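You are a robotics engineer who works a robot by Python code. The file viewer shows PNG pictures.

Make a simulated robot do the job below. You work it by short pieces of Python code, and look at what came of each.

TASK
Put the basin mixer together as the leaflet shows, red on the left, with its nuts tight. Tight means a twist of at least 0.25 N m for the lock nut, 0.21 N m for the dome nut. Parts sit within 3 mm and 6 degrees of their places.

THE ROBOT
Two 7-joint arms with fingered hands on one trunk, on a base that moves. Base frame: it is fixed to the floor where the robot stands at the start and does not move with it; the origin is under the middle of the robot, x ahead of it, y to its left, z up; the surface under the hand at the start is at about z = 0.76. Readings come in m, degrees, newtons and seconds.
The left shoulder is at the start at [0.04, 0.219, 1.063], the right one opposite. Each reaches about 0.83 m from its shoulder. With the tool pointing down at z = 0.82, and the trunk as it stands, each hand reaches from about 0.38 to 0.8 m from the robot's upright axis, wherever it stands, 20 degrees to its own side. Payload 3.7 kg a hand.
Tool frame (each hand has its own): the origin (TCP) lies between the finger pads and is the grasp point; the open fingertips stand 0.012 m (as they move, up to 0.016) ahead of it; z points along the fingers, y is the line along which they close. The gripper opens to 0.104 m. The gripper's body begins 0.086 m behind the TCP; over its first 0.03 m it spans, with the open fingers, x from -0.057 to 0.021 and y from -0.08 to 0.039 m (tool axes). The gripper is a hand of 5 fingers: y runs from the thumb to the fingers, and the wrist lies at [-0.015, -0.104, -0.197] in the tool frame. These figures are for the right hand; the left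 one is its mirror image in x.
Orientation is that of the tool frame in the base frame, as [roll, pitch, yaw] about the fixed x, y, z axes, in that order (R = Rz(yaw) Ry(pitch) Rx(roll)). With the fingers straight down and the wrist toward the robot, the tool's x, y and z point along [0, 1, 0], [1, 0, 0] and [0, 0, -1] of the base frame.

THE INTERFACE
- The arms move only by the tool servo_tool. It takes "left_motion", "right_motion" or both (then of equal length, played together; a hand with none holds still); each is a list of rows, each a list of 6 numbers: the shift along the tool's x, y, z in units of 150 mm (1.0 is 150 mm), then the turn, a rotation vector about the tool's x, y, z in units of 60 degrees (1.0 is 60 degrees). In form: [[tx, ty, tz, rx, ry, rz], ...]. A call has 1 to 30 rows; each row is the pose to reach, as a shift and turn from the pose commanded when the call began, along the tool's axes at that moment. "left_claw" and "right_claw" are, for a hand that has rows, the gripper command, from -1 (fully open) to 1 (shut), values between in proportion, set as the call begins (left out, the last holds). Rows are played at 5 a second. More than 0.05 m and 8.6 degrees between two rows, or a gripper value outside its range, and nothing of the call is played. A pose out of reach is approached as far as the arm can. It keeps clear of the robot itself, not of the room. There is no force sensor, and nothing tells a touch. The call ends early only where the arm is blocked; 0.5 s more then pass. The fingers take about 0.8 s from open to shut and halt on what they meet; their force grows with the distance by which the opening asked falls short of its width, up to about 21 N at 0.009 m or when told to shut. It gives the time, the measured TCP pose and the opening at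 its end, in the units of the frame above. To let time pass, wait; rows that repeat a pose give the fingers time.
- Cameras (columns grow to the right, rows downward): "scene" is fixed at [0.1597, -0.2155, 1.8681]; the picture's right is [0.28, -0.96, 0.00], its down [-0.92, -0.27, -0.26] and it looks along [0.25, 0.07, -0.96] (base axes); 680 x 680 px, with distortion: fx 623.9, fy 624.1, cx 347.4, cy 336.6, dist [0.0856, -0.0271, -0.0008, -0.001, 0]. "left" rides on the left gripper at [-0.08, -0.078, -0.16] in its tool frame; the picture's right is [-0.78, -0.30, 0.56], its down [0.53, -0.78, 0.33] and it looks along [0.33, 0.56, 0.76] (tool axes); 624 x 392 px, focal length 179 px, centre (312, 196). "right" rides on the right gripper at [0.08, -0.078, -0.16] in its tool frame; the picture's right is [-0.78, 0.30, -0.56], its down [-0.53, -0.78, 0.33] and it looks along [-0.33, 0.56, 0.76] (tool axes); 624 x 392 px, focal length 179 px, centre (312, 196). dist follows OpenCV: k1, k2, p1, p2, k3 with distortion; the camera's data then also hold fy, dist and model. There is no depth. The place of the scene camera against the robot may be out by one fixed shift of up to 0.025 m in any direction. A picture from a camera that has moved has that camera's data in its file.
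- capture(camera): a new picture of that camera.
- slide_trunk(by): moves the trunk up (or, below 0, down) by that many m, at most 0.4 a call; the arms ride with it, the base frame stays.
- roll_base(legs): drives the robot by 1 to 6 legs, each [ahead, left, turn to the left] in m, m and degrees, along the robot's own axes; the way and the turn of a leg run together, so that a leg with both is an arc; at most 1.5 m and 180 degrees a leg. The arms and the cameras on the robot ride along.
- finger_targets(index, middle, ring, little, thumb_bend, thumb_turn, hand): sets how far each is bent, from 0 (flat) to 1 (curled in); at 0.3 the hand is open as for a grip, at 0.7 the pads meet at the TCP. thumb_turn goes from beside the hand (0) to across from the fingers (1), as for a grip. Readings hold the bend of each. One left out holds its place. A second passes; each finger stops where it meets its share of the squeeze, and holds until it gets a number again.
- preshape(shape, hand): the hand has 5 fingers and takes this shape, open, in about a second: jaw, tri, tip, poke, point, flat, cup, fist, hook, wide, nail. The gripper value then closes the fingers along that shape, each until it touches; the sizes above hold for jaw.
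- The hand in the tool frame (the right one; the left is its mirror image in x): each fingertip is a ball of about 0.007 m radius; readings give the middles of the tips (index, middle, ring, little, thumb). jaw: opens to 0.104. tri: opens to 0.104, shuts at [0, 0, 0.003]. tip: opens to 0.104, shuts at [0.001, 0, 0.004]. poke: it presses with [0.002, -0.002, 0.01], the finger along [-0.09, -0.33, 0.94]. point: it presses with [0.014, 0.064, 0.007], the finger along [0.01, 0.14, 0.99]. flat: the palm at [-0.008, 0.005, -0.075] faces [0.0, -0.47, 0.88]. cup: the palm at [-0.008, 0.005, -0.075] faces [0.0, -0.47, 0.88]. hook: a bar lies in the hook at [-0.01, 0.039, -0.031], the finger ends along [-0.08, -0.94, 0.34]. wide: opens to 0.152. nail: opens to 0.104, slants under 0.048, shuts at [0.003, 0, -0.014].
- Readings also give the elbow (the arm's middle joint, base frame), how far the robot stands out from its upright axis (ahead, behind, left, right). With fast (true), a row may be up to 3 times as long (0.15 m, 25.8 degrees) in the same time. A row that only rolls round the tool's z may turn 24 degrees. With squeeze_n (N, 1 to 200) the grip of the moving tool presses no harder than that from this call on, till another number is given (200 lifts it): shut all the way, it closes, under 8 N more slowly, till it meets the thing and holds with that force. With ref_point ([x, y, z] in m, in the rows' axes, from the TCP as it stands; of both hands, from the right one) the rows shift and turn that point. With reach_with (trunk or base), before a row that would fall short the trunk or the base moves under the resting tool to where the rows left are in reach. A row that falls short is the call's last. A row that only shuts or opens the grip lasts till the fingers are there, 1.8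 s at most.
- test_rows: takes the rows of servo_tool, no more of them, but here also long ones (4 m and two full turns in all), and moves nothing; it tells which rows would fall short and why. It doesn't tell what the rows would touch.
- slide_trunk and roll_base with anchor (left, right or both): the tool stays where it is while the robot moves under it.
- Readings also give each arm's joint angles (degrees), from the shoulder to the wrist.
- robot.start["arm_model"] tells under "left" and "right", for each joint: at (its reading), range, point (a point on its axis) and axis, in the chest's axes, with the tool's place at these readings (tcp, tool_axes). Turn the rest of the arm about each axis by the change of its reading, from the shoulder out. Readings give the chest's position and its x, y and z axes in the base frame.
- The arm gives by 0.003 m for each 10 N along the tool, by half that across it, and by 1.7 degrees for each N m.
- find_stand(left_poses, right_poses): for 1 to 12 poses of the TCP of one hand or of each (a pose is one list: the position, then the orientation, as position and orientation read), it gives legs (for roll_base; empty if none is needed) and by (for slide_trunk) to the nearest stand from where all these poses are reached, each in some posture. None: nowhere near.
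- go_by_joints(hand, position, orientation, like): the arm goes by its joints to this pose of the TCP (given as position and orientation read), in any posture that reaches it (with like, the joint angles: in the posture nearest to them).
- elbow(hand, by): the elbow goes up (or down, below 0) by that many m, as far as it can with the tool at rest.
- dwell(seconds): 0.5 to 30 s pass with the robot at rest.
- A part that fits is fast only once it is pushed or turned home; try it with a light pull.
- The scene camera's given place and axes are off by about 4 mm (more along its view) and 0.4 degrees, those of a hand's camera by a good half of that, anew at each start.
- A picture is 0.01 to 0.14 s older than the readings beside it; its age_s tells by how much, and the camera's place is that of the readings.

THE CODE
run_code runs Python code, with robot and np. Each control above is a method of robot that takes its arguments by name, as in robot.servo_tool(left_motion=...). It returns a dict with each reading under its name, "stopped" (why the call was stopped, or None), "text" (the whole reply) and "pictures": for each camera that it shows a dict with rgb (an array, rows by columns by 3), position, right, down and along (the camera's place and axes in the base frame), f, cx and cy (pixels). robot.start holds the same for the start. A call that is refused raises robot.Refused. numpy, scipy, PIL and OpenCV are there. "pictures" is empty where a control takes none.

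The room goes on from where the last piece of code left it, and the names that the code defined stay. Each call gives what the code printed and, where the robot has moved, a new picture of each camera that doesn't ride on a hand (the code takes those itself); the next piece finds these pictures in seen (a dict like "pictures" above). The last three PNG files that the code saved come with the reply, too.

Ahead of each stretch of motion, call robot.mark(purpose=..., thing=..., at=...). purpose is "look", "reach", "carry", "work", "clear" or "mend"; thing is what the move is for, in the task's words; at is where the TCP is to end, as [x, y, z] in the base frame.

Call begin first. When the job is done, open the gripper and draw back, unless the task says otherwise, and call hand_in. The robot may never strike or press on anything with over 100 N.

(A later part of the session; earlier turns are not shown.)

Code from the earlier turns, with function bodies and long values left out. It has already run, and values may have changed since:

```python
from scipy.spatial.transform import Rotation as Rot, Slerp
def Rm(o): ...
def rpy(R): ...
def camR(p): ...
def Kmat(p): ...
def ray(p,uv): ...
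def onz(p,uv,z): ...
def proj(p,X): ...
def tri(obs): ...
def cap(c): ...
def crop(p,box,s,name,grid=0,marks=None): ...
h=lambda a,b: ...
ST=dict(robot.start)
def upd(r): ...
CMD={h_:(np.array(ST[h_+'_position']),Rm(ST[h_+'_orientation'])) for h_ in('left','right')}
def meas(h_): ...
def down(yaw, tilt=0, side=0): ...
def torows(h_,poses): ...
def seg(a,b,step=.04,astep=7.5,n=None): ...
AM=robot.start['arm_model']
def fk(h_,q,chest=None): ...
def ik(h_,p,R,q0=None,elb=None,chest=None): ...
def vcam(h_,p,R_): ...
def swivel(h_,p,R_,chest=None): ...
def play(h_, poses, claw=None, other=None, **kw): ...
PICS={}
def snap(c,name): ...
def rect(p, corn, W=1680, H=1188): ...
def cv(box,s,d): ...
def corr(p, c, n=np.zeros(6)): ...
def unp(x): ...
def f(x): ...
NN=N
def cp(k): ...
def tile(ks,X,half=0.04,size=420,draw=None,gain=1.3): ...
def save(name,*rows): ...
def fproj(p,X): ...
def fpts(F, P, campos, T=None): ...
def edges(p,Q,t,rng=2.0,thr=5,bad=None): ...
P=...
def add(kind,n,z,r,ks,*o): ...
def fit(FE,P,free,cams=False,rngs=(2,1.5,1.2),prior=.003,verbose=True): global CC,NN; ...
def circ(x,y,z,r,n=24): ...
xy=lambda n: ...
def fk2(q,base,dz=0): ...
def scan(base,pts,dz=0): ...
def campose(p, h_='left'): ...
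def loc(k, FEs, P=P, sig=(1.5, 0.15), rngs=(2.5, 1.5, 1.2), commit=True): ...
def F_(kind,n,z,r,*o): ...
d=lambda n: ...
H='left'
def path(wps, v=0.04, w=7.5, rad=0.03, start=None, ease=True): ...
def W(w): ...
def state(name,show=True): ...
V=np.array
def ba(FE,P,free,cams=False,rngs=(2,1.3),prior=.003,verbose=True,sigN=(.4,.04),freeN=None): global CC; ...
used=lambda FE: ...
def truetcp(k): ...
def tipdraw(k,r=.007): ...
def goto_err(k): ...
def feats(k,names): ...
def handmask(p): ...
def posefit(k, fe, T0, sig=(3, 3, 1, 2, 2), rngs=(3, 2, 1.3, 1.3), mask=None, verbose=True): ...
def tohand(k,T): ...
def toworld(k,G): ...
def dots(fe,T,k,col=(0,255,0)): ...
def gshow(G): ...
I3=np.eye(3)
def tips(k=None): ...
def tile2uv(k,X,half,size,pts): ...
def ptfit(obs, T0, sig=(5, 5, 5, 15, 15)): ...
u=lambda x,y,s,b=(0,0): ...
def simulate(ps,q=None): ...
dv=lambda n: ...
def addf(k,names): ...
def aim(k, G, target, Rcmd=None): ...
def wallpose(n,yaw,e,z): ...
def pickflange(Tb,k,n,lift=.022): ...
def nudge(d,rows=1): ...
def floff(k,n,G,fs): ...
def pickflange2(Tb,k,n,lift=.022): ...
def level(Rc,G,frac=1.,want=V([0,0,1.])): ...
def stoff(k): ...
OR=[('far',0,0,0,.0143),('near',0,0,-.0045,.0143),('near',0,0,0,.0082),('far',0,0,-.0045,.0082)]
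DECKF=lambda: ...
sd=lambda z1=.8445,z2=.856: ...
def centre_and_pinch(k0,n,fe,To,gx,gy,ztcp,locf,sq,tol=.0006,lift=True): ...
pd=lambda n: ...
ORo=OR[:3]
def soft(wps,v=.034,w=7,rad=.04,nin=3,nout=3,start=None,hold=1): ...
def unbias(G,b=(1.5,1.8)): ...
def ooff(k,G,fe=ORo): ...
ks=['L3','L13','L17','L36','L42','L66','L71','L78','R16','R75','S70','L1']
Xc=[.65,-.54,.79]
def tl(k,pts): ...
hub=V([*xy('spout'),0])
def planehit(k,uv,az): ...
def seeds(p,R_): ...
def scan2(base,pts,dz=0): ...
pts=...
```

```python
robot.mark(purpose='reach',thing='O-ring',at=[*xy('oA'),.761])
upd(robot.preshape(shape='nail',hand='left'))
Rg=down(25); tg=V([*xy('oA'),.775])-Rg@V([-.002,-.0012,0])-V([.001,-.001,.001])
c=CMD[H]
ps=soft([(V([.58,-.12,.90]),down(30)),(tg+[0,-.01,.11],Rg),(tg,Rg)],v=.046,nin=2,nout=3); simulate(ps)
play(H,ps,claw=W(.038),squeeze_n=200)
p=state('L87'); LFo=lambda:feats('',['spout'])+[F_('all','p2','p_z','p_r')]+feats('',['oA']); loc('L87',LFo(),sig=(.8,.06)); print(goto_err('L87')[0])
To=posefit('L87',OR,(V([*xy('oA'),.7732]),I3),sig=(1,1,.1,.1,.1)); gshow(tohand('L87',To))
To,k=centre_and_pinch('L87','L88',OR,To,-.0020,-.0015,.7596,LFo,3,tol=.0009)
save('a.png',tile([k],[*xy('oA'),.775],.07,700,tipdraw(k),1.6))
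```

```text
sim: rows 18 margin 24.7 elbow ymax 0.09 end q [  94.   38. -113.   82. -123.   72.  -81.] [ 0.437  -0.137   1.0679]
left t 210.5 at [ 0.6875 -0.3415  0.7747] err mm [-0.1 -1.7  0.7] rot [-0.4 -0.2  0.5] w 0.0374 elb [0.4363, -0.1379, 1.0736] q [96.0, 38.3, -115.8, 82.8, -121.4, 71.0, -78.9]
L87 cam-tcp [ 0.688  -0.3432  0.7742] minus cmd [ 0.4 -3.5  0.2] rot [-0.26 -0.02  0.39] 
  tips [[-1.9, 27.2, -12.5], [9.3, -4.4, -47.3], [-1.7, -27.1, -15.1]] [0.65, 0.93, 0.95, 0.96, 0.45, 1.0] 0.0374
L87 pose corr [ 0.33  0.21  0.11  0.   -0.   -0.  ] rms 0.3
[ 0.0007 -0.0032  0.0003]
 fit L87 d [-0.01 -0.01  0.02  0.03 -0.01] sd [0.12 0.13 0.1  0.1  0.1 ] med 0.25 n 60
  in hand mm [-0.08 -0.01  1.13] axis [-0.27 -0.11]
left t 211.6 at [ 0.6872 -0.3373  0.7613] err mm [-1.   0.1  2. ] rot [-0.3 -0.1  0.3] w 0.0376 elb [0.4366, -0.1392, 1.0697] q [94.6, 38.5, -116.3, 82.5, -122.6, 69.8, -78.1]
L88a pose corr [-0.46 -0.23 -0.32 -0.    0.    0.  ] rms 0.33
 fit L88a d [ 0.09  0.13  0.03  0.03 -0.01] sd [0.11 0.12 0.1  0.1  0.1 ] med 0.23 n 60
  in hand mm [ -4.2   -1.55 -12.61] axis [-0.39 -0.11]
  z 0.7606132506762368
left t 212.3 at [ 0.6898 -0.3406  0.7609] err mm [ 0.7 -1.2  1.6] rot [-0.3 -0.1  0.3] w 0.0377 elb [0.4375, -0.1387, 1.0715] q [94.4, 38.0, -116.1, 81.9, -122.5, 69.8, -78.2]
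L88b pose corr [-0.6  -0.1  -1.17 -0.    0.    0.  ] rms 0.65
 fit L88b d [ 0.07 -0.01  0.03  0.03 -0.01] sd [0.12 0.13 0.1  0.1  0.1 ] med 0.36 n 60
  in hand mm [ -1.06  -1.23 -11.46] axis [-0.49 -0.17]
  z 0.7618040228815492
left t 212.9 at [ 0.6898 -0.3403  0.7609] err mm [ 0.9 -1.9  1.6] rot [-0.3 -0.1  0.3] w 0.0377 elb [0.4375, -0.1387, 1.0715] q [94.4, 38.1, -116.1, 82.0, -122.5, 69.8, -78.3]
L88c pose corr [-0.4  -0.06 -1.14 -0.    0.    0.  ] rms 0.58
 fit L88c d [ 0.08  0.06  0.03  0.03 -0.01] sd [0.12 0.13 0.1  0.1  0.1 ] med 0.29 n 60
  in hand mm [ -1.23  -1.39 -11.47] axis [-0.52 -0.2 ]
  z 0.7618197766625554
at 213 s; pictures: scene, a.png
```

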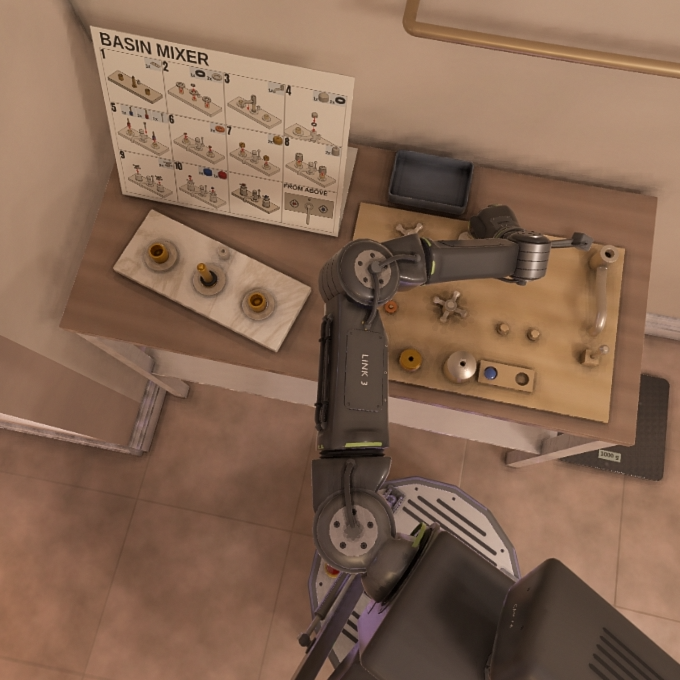

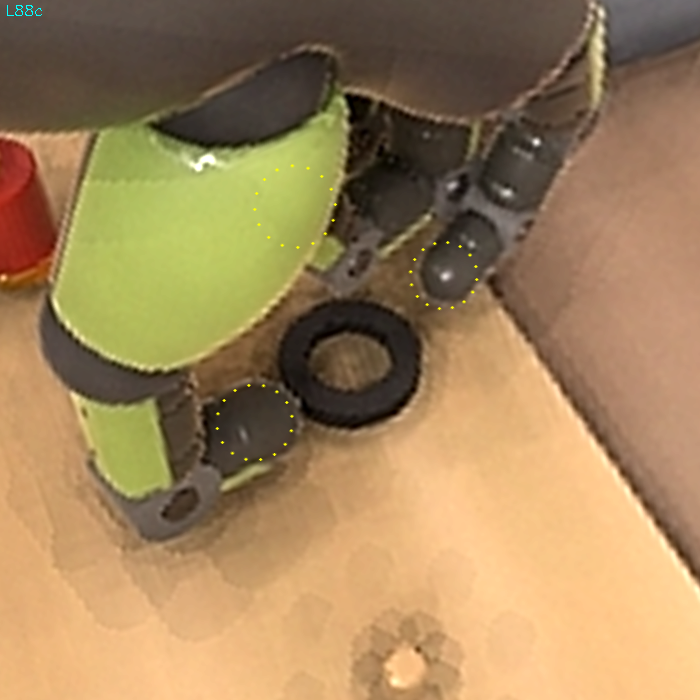

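```python
robot.mark(purpose='reach',thing='O-ring',at=[0.6885,-0.341,0.760])
nudge([0,0,-.002])
state('L89'); loc('L89',LFo(),sig=(.8,.06)); To=posefit('L89',ORo,To,sig=(1,1,.1,.1,.1)); gshow(tohand('L89',To)); print(truetcp('L89')[0])
save('a.png',tile(['L88c','L89'],To[0],half=.035,size=520,draw=[(circ(To[0],.0143),(0,255,0))] if False else None,gain=1.8))
```

```text
left t 213.6 at [ 0.6888 -0.3386  0.7607] err mm [-0.1 -0.2  3.4] rot [-0.2 -0.2  0.3] w 0.0379 elb [0.4375, -0.1387, 1.0715] q [94.3, 38.1, -116.2, 81.8, -122.7, 69.6, -78.2]
L89 cam-tcp [ 0.6899 -0.3398  0.7612] minus cmd [ 1.  -1.4  3.9] rot [-0.3  -0.17  0.3 ] 
  tips [[-2.0, 25.5, -14.3], [9.3, -4.4, -47.3], [-1.7, -27.1, -15.1]] [0.66, 0.93, 0.95, 0.96, 0.45, 1.0] 0.0379
L89 pose corr [ 0.01 -0.58 -1.05 -0.01  0.   -0.  ] rms 0.57
 fit L89 d [-0.33 -0.26  0.02  0.02 -0.01] sd [0.14 0.13 0.1  0.1  0.1 ] med 0.21 n 42
  in hand mm [ -1.91  -2.64 -13.21] axis [-0.45 -0.08]
[ 0.6899 -0.3404  0.7601]
at 214 s; pictures: scene, a.png
```

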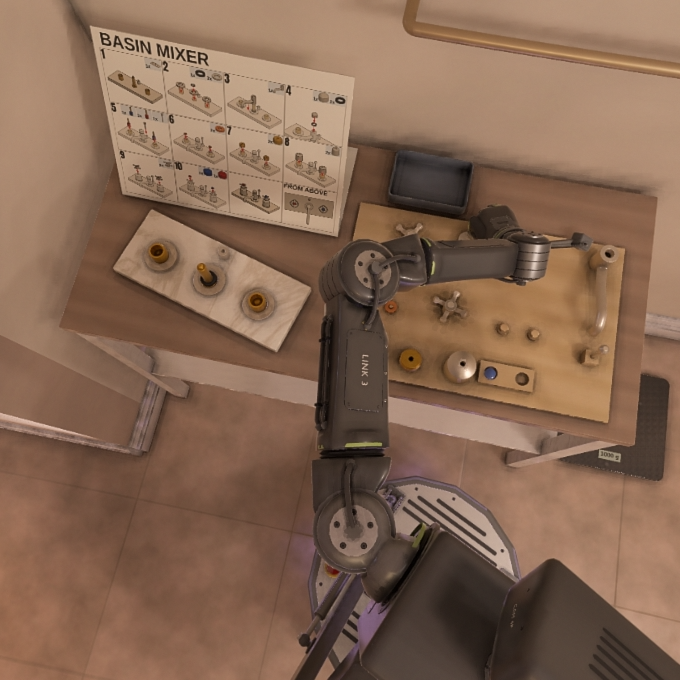

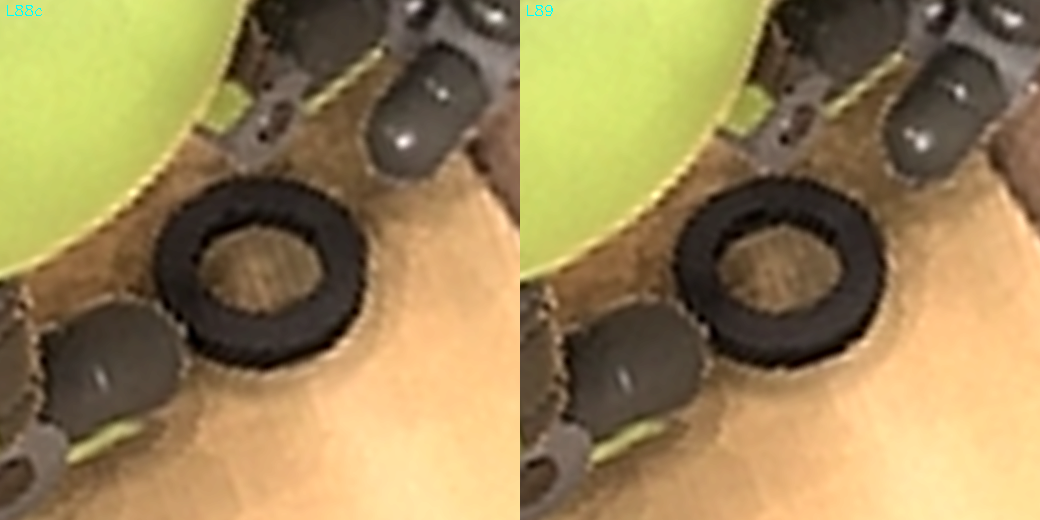

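```python
play(H,[CMD[H]],claw=1,squeeze_n=3)
state('L90'); loc('L90',feats('',['spout'])+[F_('all','p2','p_z','p_r')],sig=(.8,.06)); T=posefit('L90',ORo,To,sig=(2,2,1,3,3)); gshow(tohand('L90',T))
save('a.png',tile(['L89','L90'],To[0],half=.035,size=520,gain=1.8))
```

```text
left t 214.3 at [ 0.6894 -0.3398  0.7607] err mm [ 0.5 -1.4  3.4] rot [-0.3 -0.3  0.5] w 0.0278 elb [0.4375, -0.1387, 1.0715] q [94.3, 38.1, -116.2, 81.7, -122.7, 69.6, -78.2]
L90 cam-tcp [ 0.6907 -0.3396  0.7605] minus cmd [ 1.8 -1.2  3.2] rot [-0.33 -0.25  0.43] 
  tips [[-1.8, 20.1, -14.3], [9.3, -4.4, -47.3], [-1.9, -20.6, -14.6]] [0.71, 0.93, 0.95, 0.96, 0.5, 1.0] 0.0278
L90 pose corr [0. 0. 0. 0. 0. 0.] rms 0.0
 fit L90 d [2.98 1.2  0.84 1.13 0.28] sd [0.26 0.54 0.8  1.18 1.46] med 0.1 n 41
  in hand mm [ -2.51  -0.48 -13.69] axis [-1.64 -0.25]
at 214 s; pictures: scene, a.png
```

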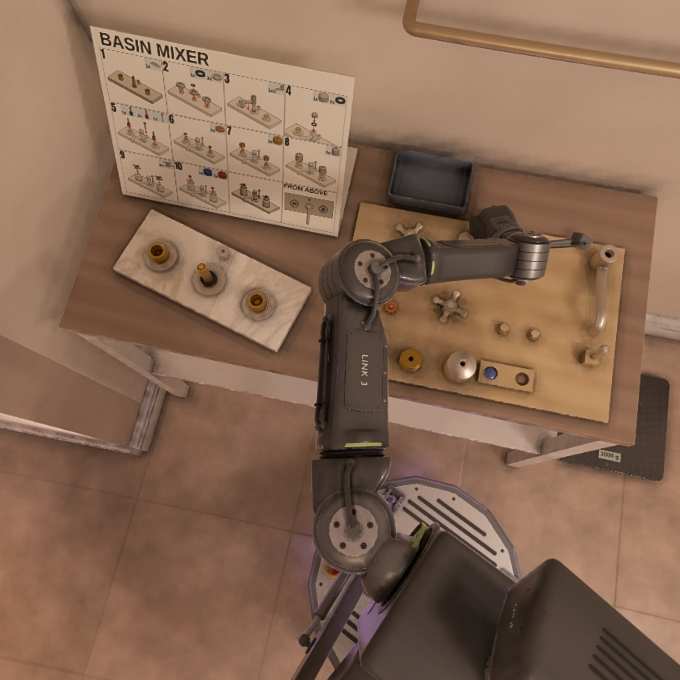

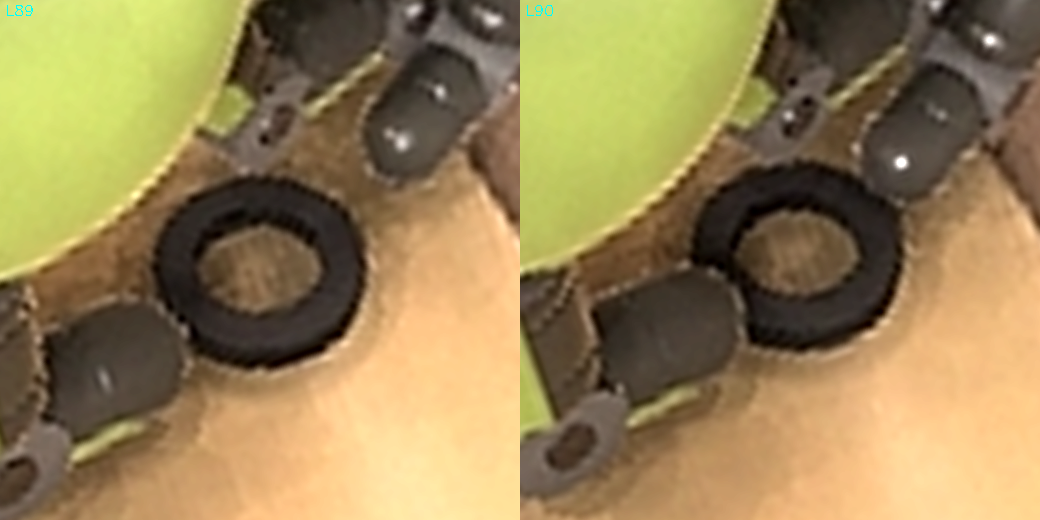

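```python
robot.mark(purpose='carry',thing='O-ring',at=[0.5328,-0.4484,0.772])
c=CMD[H]; play(H,[(c[0]+[0,0,z],c[1]) for z in (.003,.007,.013,.021,.029,.035)])
state('L91'); NN['L91']=NN['L89']*0; G=(V([-.0028,-.001,-.0105]),tohand('L90',T)[1])
T=posefit('L91',ORo,toworld('L91',G),sig=(2,2,2,6,6),rngs=(4,3,2,1.3,1.3)); G=tohand('L91',T); gshow(G)
save('a.png',tile(['L91'],T[0],half=.035,size=520,gain=1.8,draw=[(fpts(F,P,cp('L91')['position'],T)[0],(0,255,0)) for F in ORo]))
```

```text
left t 216.0 at [ 0.6897 -0.3386  0.7944] err mm [ 0.8 -0.2  2.1] rot [-0.3 -0.   0.5] w 0.0231 elb [0.4351, -0.1338, 1.0854] q [97.7, 39.2, -114.9, 83.5, -120.3, 72.5, -80.7]
L91 cam-tcp [ 0.6901 -0.339   0.7934] minus cmd [ 1.2 -0.6  1.2] rot [-0.31 -0.02  0.34] 
  tips [[-2.0, 18.5, -13.4], [9.0, -3.4, -53.5], [-1.9, -20.6, -14.6]] [0.71, 0.97, 0.98, 0.99, 0.5, 1.0] 0.0231
 fit L91 d [ 0.26  0.79  0.71 -2.63  4.73] sd [0.38 0.85 1.32 1.28 1.55] med 0.1 n 38
  in hand mm [ -2.21  -0.43 -11.22] axis [-1.3   5.14]
at 216 s; pictures: scene, a.png
```

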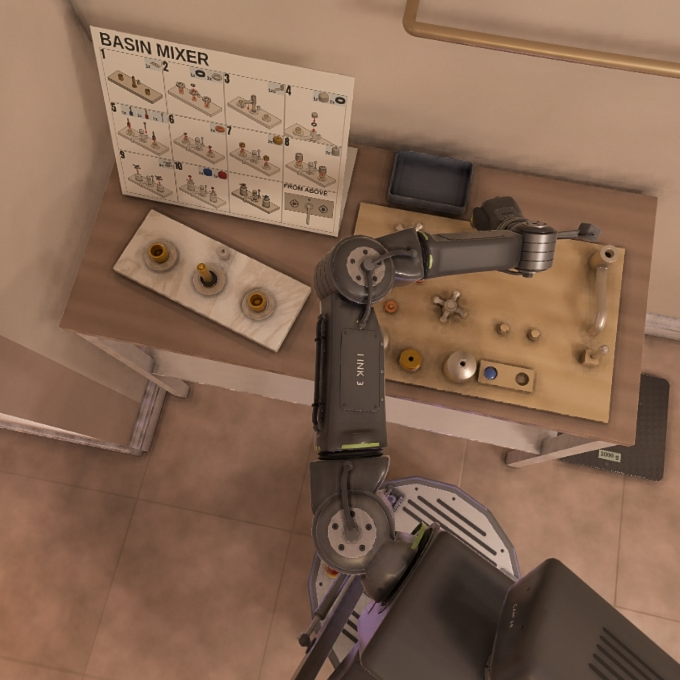

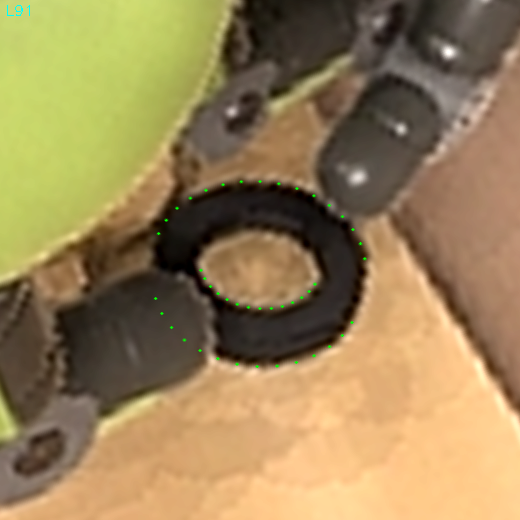

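```python
Rc=level(down(18),G,1.0)
tg=aim('L91',G,[*xy('p2'),.7950],Rc)
c=CMD[H]
ps=soft([(V([.63,-.40,.800]),Slerp([0,1],Rot.from_matrix([c[1],Rc]))(.5).as_matrix()),(tg[0]+[0.012,0.006,.012],Rc),tg],v=.026,w=3,rad=.03)
simulate(ps)
play(H,ps)
state('L92'); loc('L92',feats('',['spout'])+[F_('all','p1','p_z','p_r'),F_('near','p2','p_sz','p_sr')],sig=(.8,.06))
T=posefit('L92',ORo,toworld('L92',G),sig=(1.5,1.5,.7,4,4)); G=tohand('L92',T); gshow(G); print((T[0]-[*xy('p2'),.7843])*1000,np.degrees(T[1][:2,2]))
pz=lambda n,z,r:fpts(F_('all',n,z,r),P,V([0,0,2.]))[0]
save('a.png',tile(['L92'],T[0],half=.05,size=700,gain=1.6,draw=[(fpts(F,P,cp('L92')['position'],T)[0],(0,255,0)) for F in ORo]+[(pz('p2','p_z','p_r'),(255,0,0)),(pz('p1','p_z','p_r'),(255,0,0))]),PICS['L92']['rgb'])
```

```text
sim: rows 12 margin 24.5 elbow ymax -0.137 end q [  96.   28. -115.  111. -129.   90.  -52.] [ 0.4472 -0.1969  1.0835]
left t 218.5 at [ 0.5332 -0.4459  0.7863] err mm [ 0.8 -0.3  3.7] rot [ 0.1  0.1 -0. ] w 0.0227 elb [0.4489, -0.1994, 1.0849] q [96.6, 27.7, -115.2, 111.2, -128.5, 90.7, -52.1]
L92 cam-tcp [ 0.5332 -0.4471  0.7845] minus cmd [ 0.8 -1.5  1.9] rot [ 0.13  0.11 -0.05] 
  tips [[-2.5, 18.0, -13.9], [9.0, -3.4, -53.5], [-1.9, -20.6, -14.6]] [0.72, 0.97, 0.98, 0.99, 0.5, 1.0] 0.0227
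L92 pose corr [-2.06 -1.04  0.15 -0.01 -0.    0.01] rms 1.3
 fit L92 d [-0.07 -2.49 -0.29  0.72 -2.88] sd [0.31 0.4  0.61 1.3  1.48] med 0.11 n 39
  in hand mm [ -4.55  -1.28 -10.96] axis [-1.1   2.19]
[-2.4814 -4.6078 11.2118] [-2.7707 -0.8443]
at 219 s; pictures: scene, a.png
```

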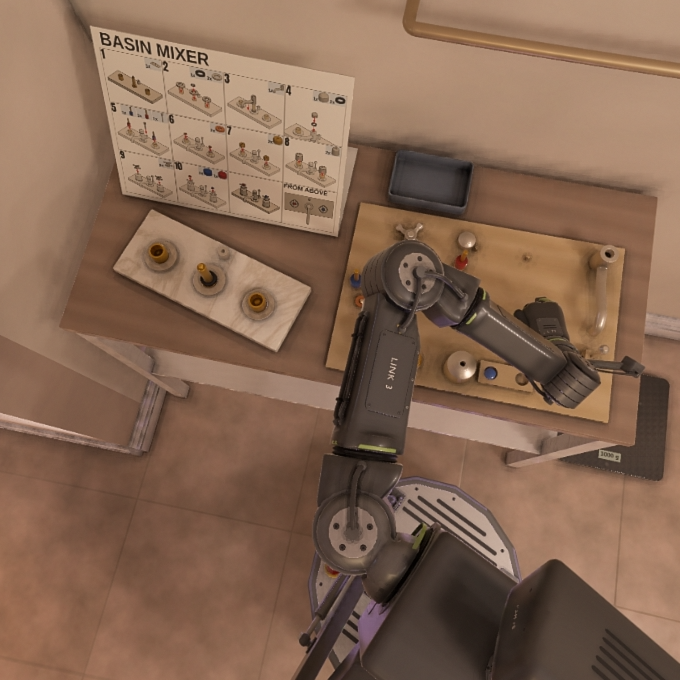

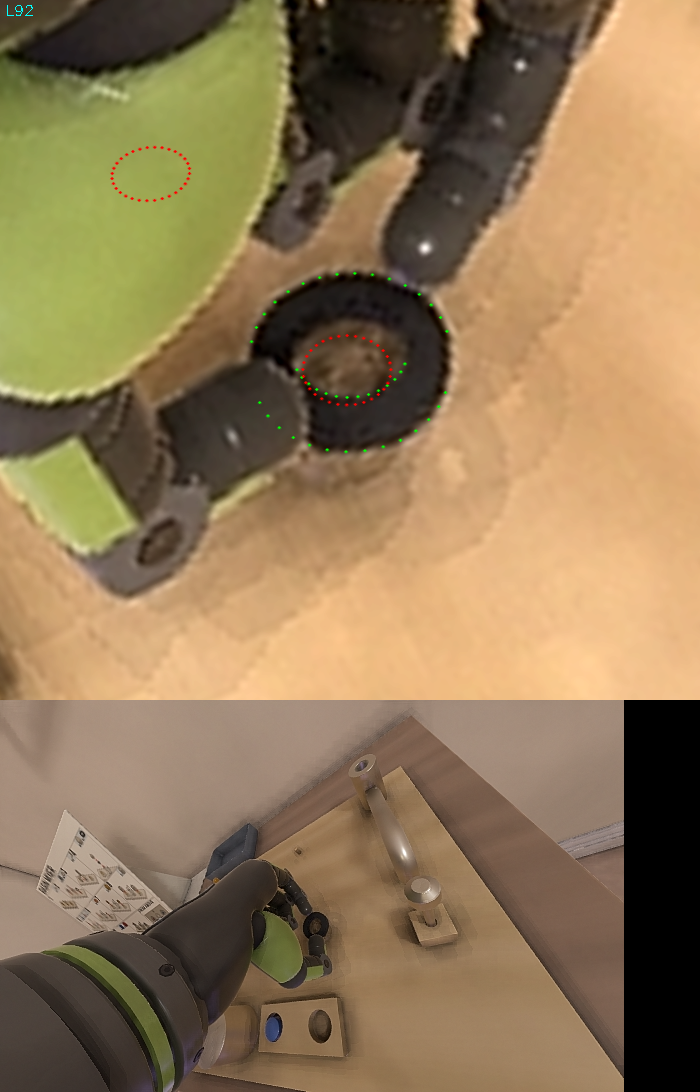

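```python
NN['L92']=np.zeros(6); loc('L92',feats('',['spout']),sig=(.8,.06))
T=posefit('L92',ORo,toworld('L92',G),sig=(1.5,1.5,.7,4,4)); G=tohand('L92',T); gshow(G); print((T[0]-[*xy('p2'),.7843])*1000,np.degrees(T[1][:2,2]))
state('L92b'); loc('L92b',feats('',['spout']),sig=(.8,.06))
T=posefit('L92b',ORo,toworld('L92b',G),sig=(1.5,1.5,.7,4,4)); G=tohand('L92b',T); gshow(G); print((T[0]-[*xy('p2'),.7843])*1000,np.degrees(T[1][:2,2]))
print([ (k,NN[k].round(2)) for k in NN if k.startswith('L7') or k.startswith('L8')])
save('a.png',np.hstack([tile(['L92b'],T[0],half=.03,size=500,gain=1.8,draw=[(pz('p2','p_z','p_r'),(255,0,0)),(pz('p2','p_sz','p_sr'),(0,0,255))]),tile(['L92b'],T[0],half=.03,size=500,gain=1.8)]),tile(['L92b'],[*xy('spout'),.82],half=.04,size=400,gain=1.5,draw=[(pz('spout','sp_z','sp_r'),(255,0,0))]))
```

```text
L92 pose corr [-0.07 -0.58 -0.4  -0.    0.01 -0.01] rms 1.15
 fit L92 d [-0.03 -0.02  0.01 -0.12 -0.42] sd [0.31 0.4  0.61 1.3  1.48] med 0.11 n 39
  in hand mm [ -4.57  -1.31 -10.98] axis [-0.86  1.83]
[-0.5335 -4.1639 10.6663] [-3.1745 -0.7272]
L92b cam-tcp [ 0.5332 -0.4471  0.7845] minus cmd [ 0.8 -1.5  1.9] rot [ 0.13  0.11 -0.05] 
  tips [[-2.5, 18.0, -13.9], [9.0, -3.4, -53.5], [-1.9, -20.6, -14.6]] [0.72, 0.97, 0.98, 0.99, 0.5, 1.0] 0.0227
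L92b pose corr [-0.1  -0.64 -0.47 -0.    0.01 -0.01] rms 1.12
 fit L92b d [-0.   -0.02  0.03  0.01  0.06] sd [0.31 0.4  0.61 1.29 1.47] med 0.12 n 39
  in hand mm [ -4.59  -1.32 -11.  ] axis [-0.89  1.88]
[-0.5618 -4.2483 10.6319] [-3.1149 -0.7403]
[('L7', array([ 0.3 ,  0.21, -0.35,  0.01, -0.01, -0.  ])), ('L8', array([ 0.71,  0.16, -1.03,  0.  , -0.02, -0.06])), ('L70', array([-1.27, -1.43,  1.18, -0.  ,  0.  , -0.  ])), ('L71', array([ 0.1 , -0.94, -1.1 , -0.  ,  0.01, -0.01])), ('L72a', array([ 0.51,  0.69, -0.7 ,  0.01,  0.01, -0.01])), ('L73', array([-0.15,  0.11, -0.53, -0.  ,  0.01,  0.  ])), ('L75', array([-0.2 ,  0.12, -0.54,  0.  ,  0.01,  0.  ])), ('L76', array([-0.21, -0.68, -0.42, -0.  ,  0.01, -0.01])), ('L77', array([-0.12, -0.53, -0.4 , -0.  ,  0.01, -0.01])), ('L78', array([ 0.04, -0.33,  0.44, -0.  , -0.  , -0.02])), ('L79a', array([-1.15,  0.73, -0.38,  0.  ,  0.02, -0.  ])), ('L79b', array([ 0.79, -0.2 , -1.17, -0.  ,  0.  , -0.  ])), ('L80', array([ 1.09, -0.28, -1.3 , -0.  ,  0.  , -0.01])), ('L82', array([-0.66, -0.04,  0.12, -0.  ,  0.01, -0.  ])), ('L83', array([-0.22, -0.61,  0.51, -0.  ,  0.  , -0.  ])), ('L84', array([-1.33, -0.48,  0.15, -0.  ,  0.  ,  0.  ])), ('L85', array([-0.82,  0.01, -0.33, -0.  ,  0.  , -0.  ])), ('L86', array([ 0.06, -0.95,  0.12, -0.01, -0.  ,  0.01])), ('L87', array([ 0.33,  0.21,  0.11,  0.  , -0.  , -0.  ])), ('L88a', array([-0.46, -0.23, -0.32, -0.  ,  0.  ,  0.  ])), ('L88b', array([-0.6 , -0.1 , -1.17, -0.  ,  0.  ,  0.  ])), ('L88c', array([-0.4 , -0.06, -1.14, -0.  ,  0.  ,  0.  ])), ('L89', array([ 0.01, -0.58, -1.05, -0.01,  0.  , -0.  ]))]
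at 219 s; pictures: a.png
```

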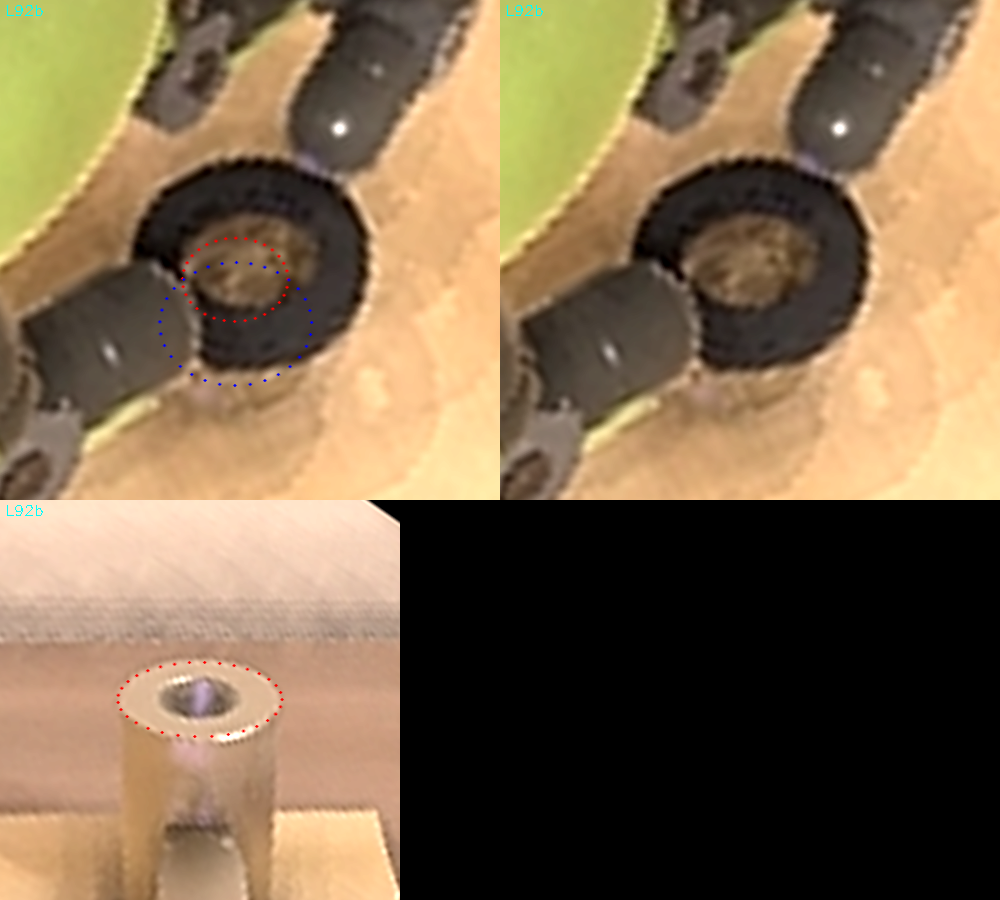

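```python
nudge([.0005,.0042,-.0035],2)
def poff(k,G,fe=ORo):
    state(k,False); loc(k,feats('',['spout']),sig=(.8,.06))
    T=posefit(k,fe,toworld(k,G),sig=(1.5,1.5,.7,4,4)); G=tohand(k,T); gshow(G); o=T[0]-[*xy('p2'),.7843]; print('off',o*1000,np.degrees(T[1][:2,2])); return T,G,o
T,G,o=poff('L93',G)
save('a.png',np.hstack([tile(['L93'],T[0],half=.03,size=500,gain=1.8,draw=[(pz('p2','p_z','p_r'),(255,0,0)),(pz('p2','p_sz','p_sr'),(0,0,255))]),tile(['L93'],T[0],half=.03,size=500,gain=1.8)]))
```

```text
left t 219.2 at [ 0.5324 -0.4421  0.7808] err mm [-0.5 -0.7  1.7] rot [ 0.1  0.1 -0. ] w 0.0227 elb [0.4473, -0.1899, 1.0856] q [96.2, 28.4, -115.7, 111.4, -129.3, 90.2, -52.0]
L93 pose corr [-0.06 -0.88 -0.32 -0.    0.01 -0.01] rms 1.15
 fit L93 d [-0.21 -0.07  0.08 -0.26 -1.27] sd [0.32 0.4  0.61 1.27 1.55] med 0.13 n 41
  in hand mm [ -4.58  -1.54 -11.11] axis [-0.25  0.75]
off [-1.2392 -0.2679  7.1319] [-4.347  -0.4942]
at 219 s; pictures: scene, a.png
```

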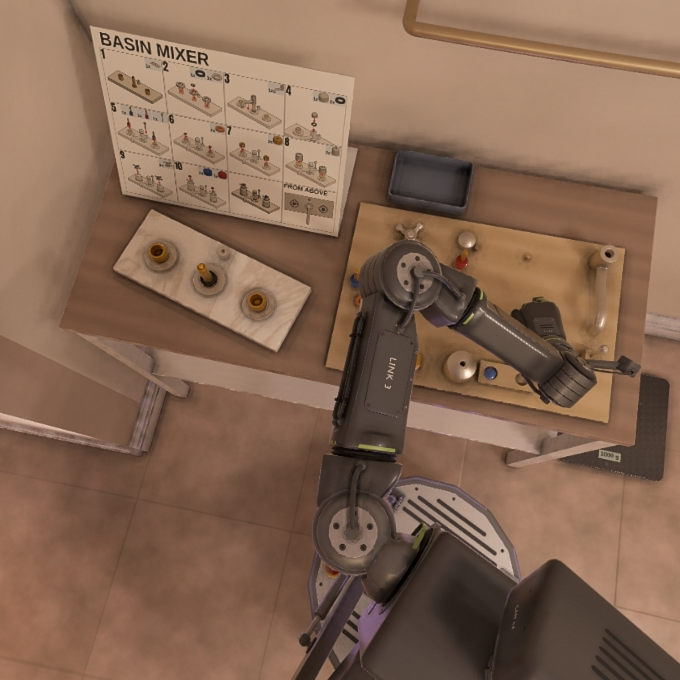

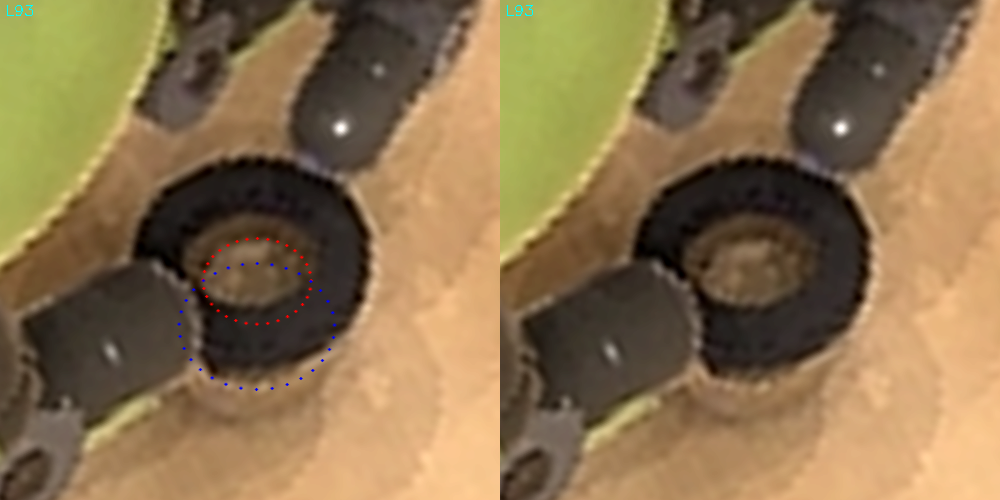

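```python
c=CMD[H]; play(H,[(c[0]+[.001,.0002,-.002],c[1]),(c[0]+[.0012,.0002,-.005],c[1]),(c[0]+[.0012,.0002,-.008],c[1]),(c[0]+[.0012,.0002,-.009],c[1])])
T,G,o=poff('L94',G)
save('a.png',np.hstack([tile(['L94'],T[0],half=.03,size=500,gain=1.8,draw=[(pz('p2','p_z','p_r'),(255,0,0)),(pz('p2','p_sz','p_sr'),(0,0,255))]),tile(['L94'],T[0],half=.03,size=500,gain=1.8)]))
```

```text
left t 220.1 at [ 0.5341 -0.4419  0.7734] err mm [ 0.  -0.7  3.3] rot [ 0.1  0.1 -0. ] w 0.023 elb [0.4462, -0.1931, 1.0804] q [95.3, 28.1, -116.2, 110.8, -130.2, 89.6, -51.6]
L94 pose corr [-0.13  0.03 -0.83 -0.    0.01  0.  ] rms 1.18
 fit L94 d [ 0.55  0.14 -0.    0.38  3.3 ] sd [0.31 0.4  0.61 1.22 1.46] med 0.19 n 39
  in hand mm [ -4.62  -0.98 -11.05] axis [-1.62  3.78]
off [ 2.0323  0.4217 -2.2152] [-1.1155 -0.8557]
at 220 s; pictures: scene, a.png
```

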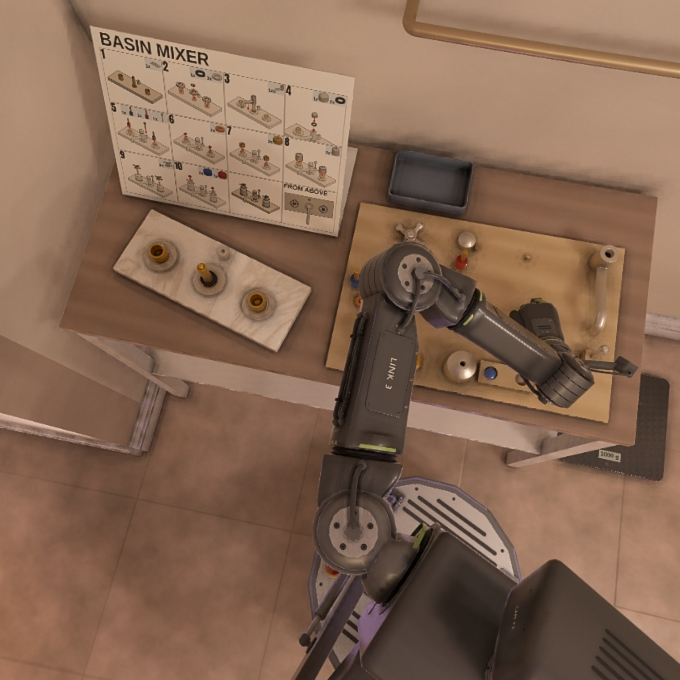

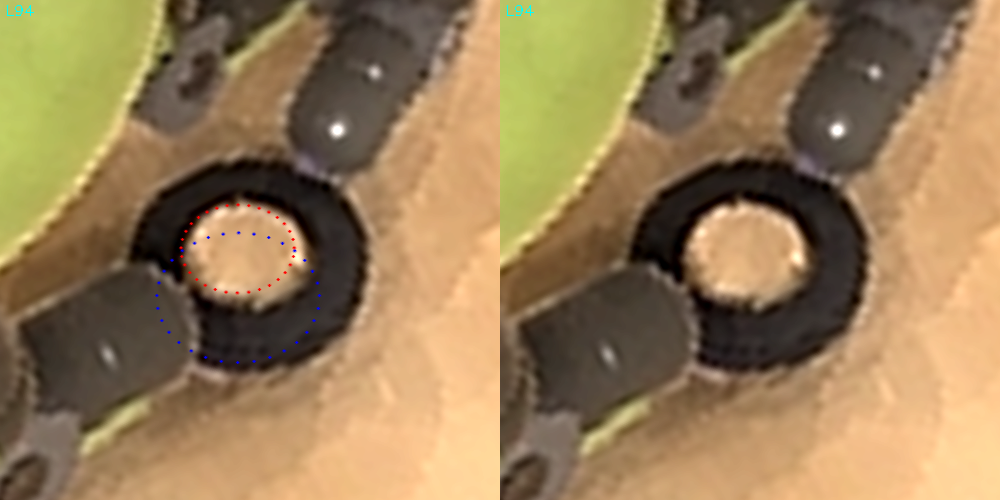

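```python
robot.mark(purpose='clear',thing='O-ring',at=[0.54,-0.445,0.83])
play(H,[CMD[H]],claw=W(.040),squeeze_n=200)
c=CMD[H]; play(H,path([(c[0]+[0,0,.02],c[1]),(V([.55,-.45,.845]),down(20))],v=.035))
state('L95')
robot.mark(purpose='reach',thing='spout',at=[0.6996,-0.5347,0.812])
upd(robot.preshape(shape='tri',hand=H))
ps=path([(V([.63,-.49,.858]),down(20)),(V([.6991,-.5330,.845]),down(20))],v=.04)+[(V([.6991,-.5330,.845]),down(20))]
simulate(ps); play(H,ps,claw=W(.056))
state('L96')
save('a.png',PICS['L95']['rgb'],PICS['L96']['rgb'])
save('b.png',tile(['L95','L96'],[.65,-.538,.80],half=.11,size=700,gain=1.4))
```

```text
left t 221.4 at [ 0.5347 -0.4422  0.7716] err mm [ 0.6 -1.   1.5] rot [ 0.1  0.1 -0. ] w 0.0404 elb [0.447, -0.1946, 1.079] q [95.2, 28.1, -116.3, 110.7, -130.3, 89.6, -51.6]
left t 222.6 at [ 0.5484 -0.4503  0.8481] err mm [-1.6 -0.3  3.1] rot [-0.4  0.2  0.2] w 0.0404 elb [0.443, -0.1872, 1.1207] q [102.6, 29.7, -108.7, 106.1, -116.0, 91.2, -62.4]
L95 cam-tcp [ 0.5515 -0.4497  0.8475] minus cmd [1.5 0.3 2.5] rot [-0.32  0.17  0.21] 
  tips [[-1.6, 26.6, -13.9], [9.1, -3.8, -46.0], [-1.1, -27.5, -14.7]] [0.64, 0.93, 0.95, 0.96, 0.43, 1.0] 0.0404
sim: rows 7 margin 25.3 elbow ymax -0.197 end q [  95.    7. -107.   50. -113.   77.  -92.] [ 0.4362 -0.3117  1.0831]
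left t 226.0 at [ 0.6984 -0.5323  0.849 ] err mm [-0.7  0.7  4. ] rot [-0.   0.   0.2] w 0.0549 elb [0.4369, -0.3102, 1.0851] q [95.4, 7.8, -106.5, 51.5, -113.4, 77.8, -91.3]
L96 cam-tcp [ 0.6986 -0.5351  0.847 ] minus cmd [-0.5 -2.1  2. ] rot [-0.06  0.02  0.13] 
  tips [[-8.1, 34.7, 4.8], [9.6, 35.3, 2.9], [-0.4, -35.3, 3.3]] [0.48, 0.49, 0.95, 0.96, 0.5, 1.0] 0.0549
at 226 s; pictures: scene, a.png, b.png
```

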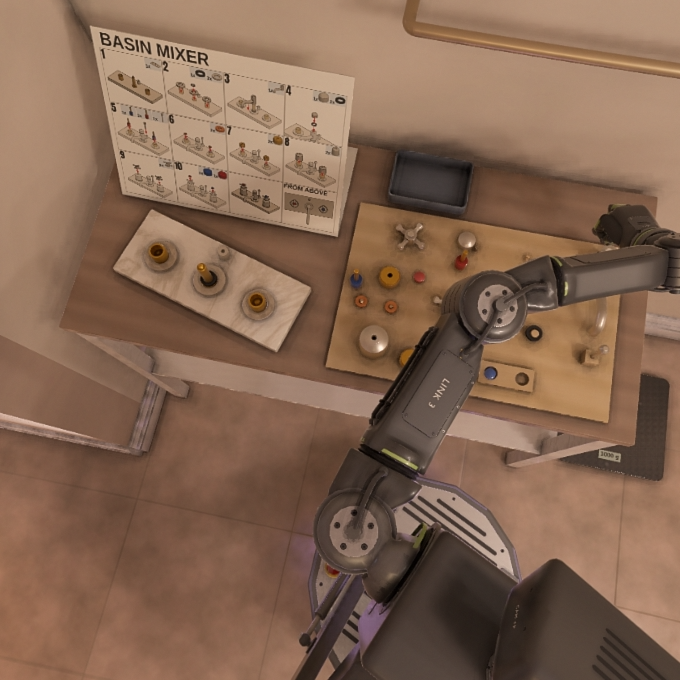

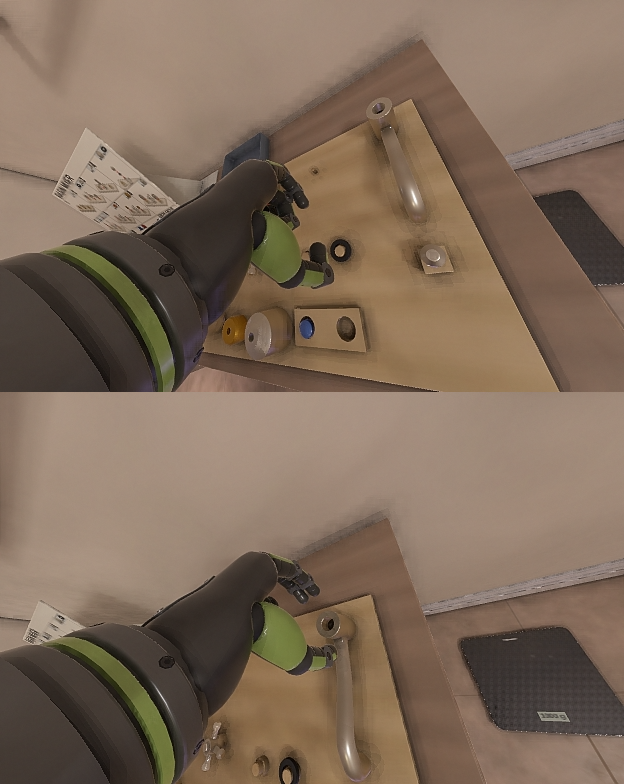

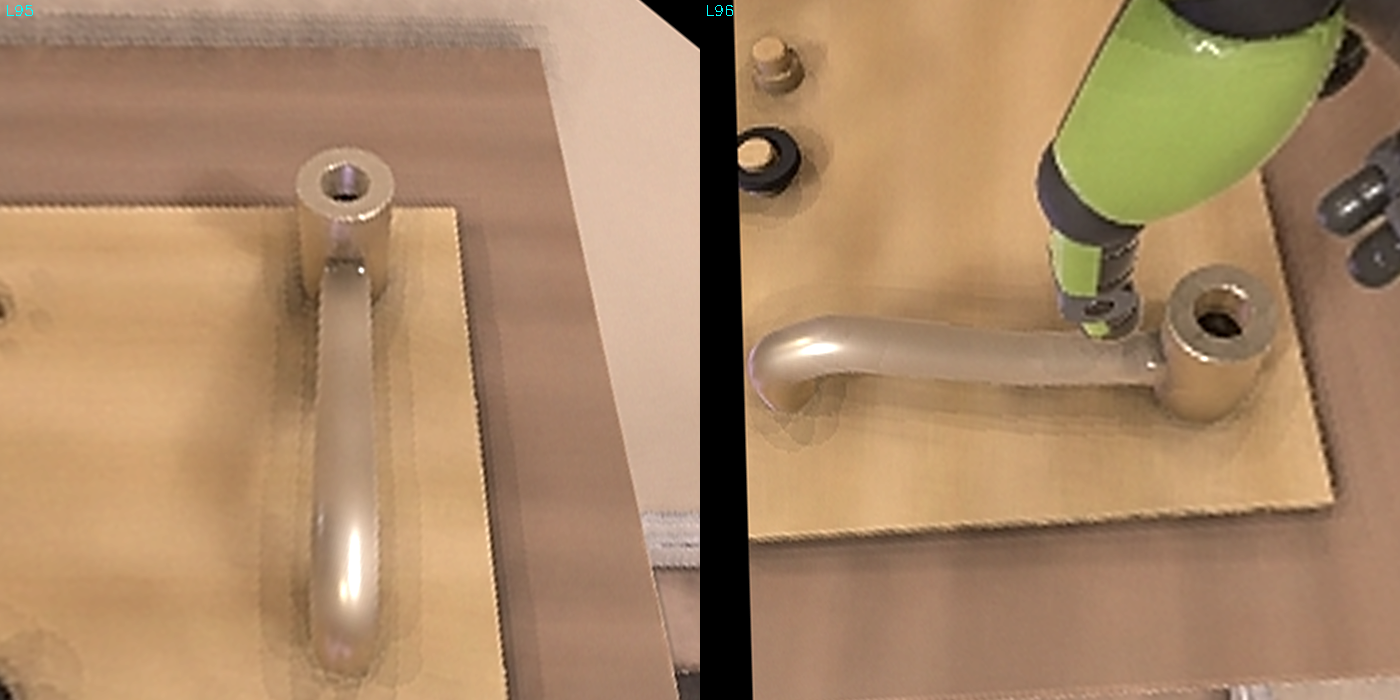

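```python
for k in ['L95','L96']: loc(k,feats('',['spout'])+[F_('all','p2','p_z','p_r'),F_('all','p1','p_z','p_r')] if k=='L96' else feats('',['spout'])+[F_('all','p2','p_z','p_r')],sig=(.8,.06))
SP=[('all',0,0,0,.0164),('all',0,0,0,.0082),('cyl',0,0,-.048,.0166,-.004),('near',0,0,-.052,.0164)]
Ts=(V([*xy('spout'),.8206]),I3)
save('a.png',np.hstack([tile([k],Ts[0]-[0,0,.02],half=.045,size=500,gain=1.5,draw=[(fpts(F,P,cp(k)['position'],Ts)[0],(0,255,0)) for F in SP]) for k in ['L93','L95','L96']]),tile(['L93','L95','L96'],Ts[0]-[0,0,.02],half=.045,size=500,gain=1.5))
```

```text
L95 pose corr [-1.4  -2.18 -1.1  -0.    0.02 -0.01] rms 1.61
L96 pose corr [ 0.04  0.15 -0.08 -0.   -0.   -0.01] rms 0.87
at 226 s; pictures: a.png
```

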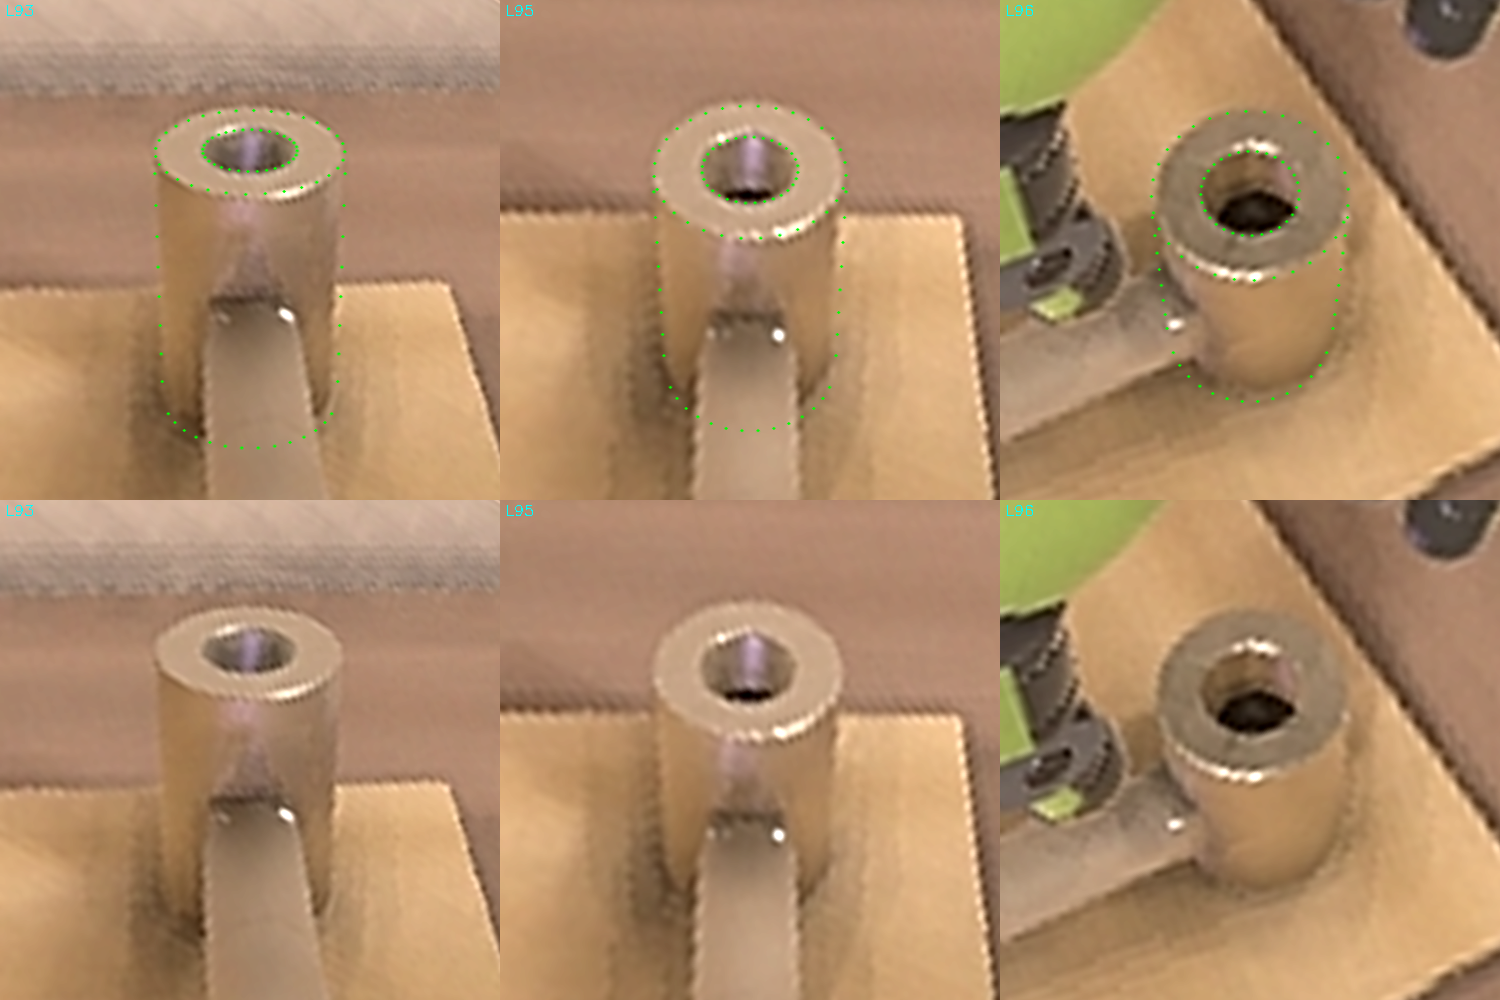

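```python
SP=[('all',0,0,0,.0164),('all',0,0,0,.0082),('cyl',0,0,-.018,.0164,-.004),('near',0,0,-.048,.0160)]
Ts=posefit('L96',SP,(V([*xy('spout'),.8206]),I3),sig=(1,1,.3,1,1)); gshow(tohand('L96',Ts))
G=(V([.0003,.0009,-.0076]),I3)
tg=aim('L96',G,Ts[0]); tg=(tg[0]+[0,0,0],tg[1]); print(tg[0])
play(H,path([tg],v=.012)+[tg],claw=W(.048))
state('L97'); loc('L97',feats('',['spout'])+[F_('all','p2','p_z','p_r'),F_('all','p1','p_z','p_r')],sig=(.8,.06)); Ts=posefit('L97',SP,Ts,sig=(1,1,.3,1,1)); gshow(tohand('L97',Ts))
save('a.png',tile(['L97'],Ts[0]-[0.01,0,.015],half=.06,size=800,gain=1.5,draw=[(fpts(F,P,cp('L97')['position'],Ts)[0],(0,255,0)) for F in SP]+tipdraw('L97')))
```

```text
fit L96 d [ 0.52  0.39 -0.13 -1.63 -1.61] sd [0.14 0.2  0.29 0.45 0.5 ] med 0.25 n 92
  in hand mm [ 0.13  1.63 26.43] axis [ 2.03 -0.99]
[ 0.6998 -0.5329  0.811 ]
left t 227.6 at [ 0.6992 -0.533   0.8136] err mm [-0.6 -0.1  2.6] rot [-0.   0.   0.2] w 0.0472 elb [0.4374, -0.3105, 1.0671] q [92.2, 7.2, -107.7, 50.2, -115.0, 75.0, -89.7]
L97 cam-tcp [ 0.6998 -0.5344  0.8124] minus cmd [-0.  -1.4  1.4] rot [-0.19 -0.11  0.14] 
  tips [[-8.1, 30.7, 3.8], [8.6, 31.3, 3.9], [0.5, -32.2, 2.4]] [0.51, 0.52, 0.95, 0.96, 0.52, 1.0] 0.0472
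L97 pose corr [ 0.1   0.11  0.03  0.01  0.   -0.03] rms 0.84
 fit L97 d [-0.31  0.08 -0.16 -0.39 -0.38] sd [0.13 0.2  0.27 0.4  0.42] med 0.24 n 91
  in hand mm [ 0.01 -0.05 -7.91] axis [ 2.37 -1.14]
at 228 s; pictures: scene, a.png
```

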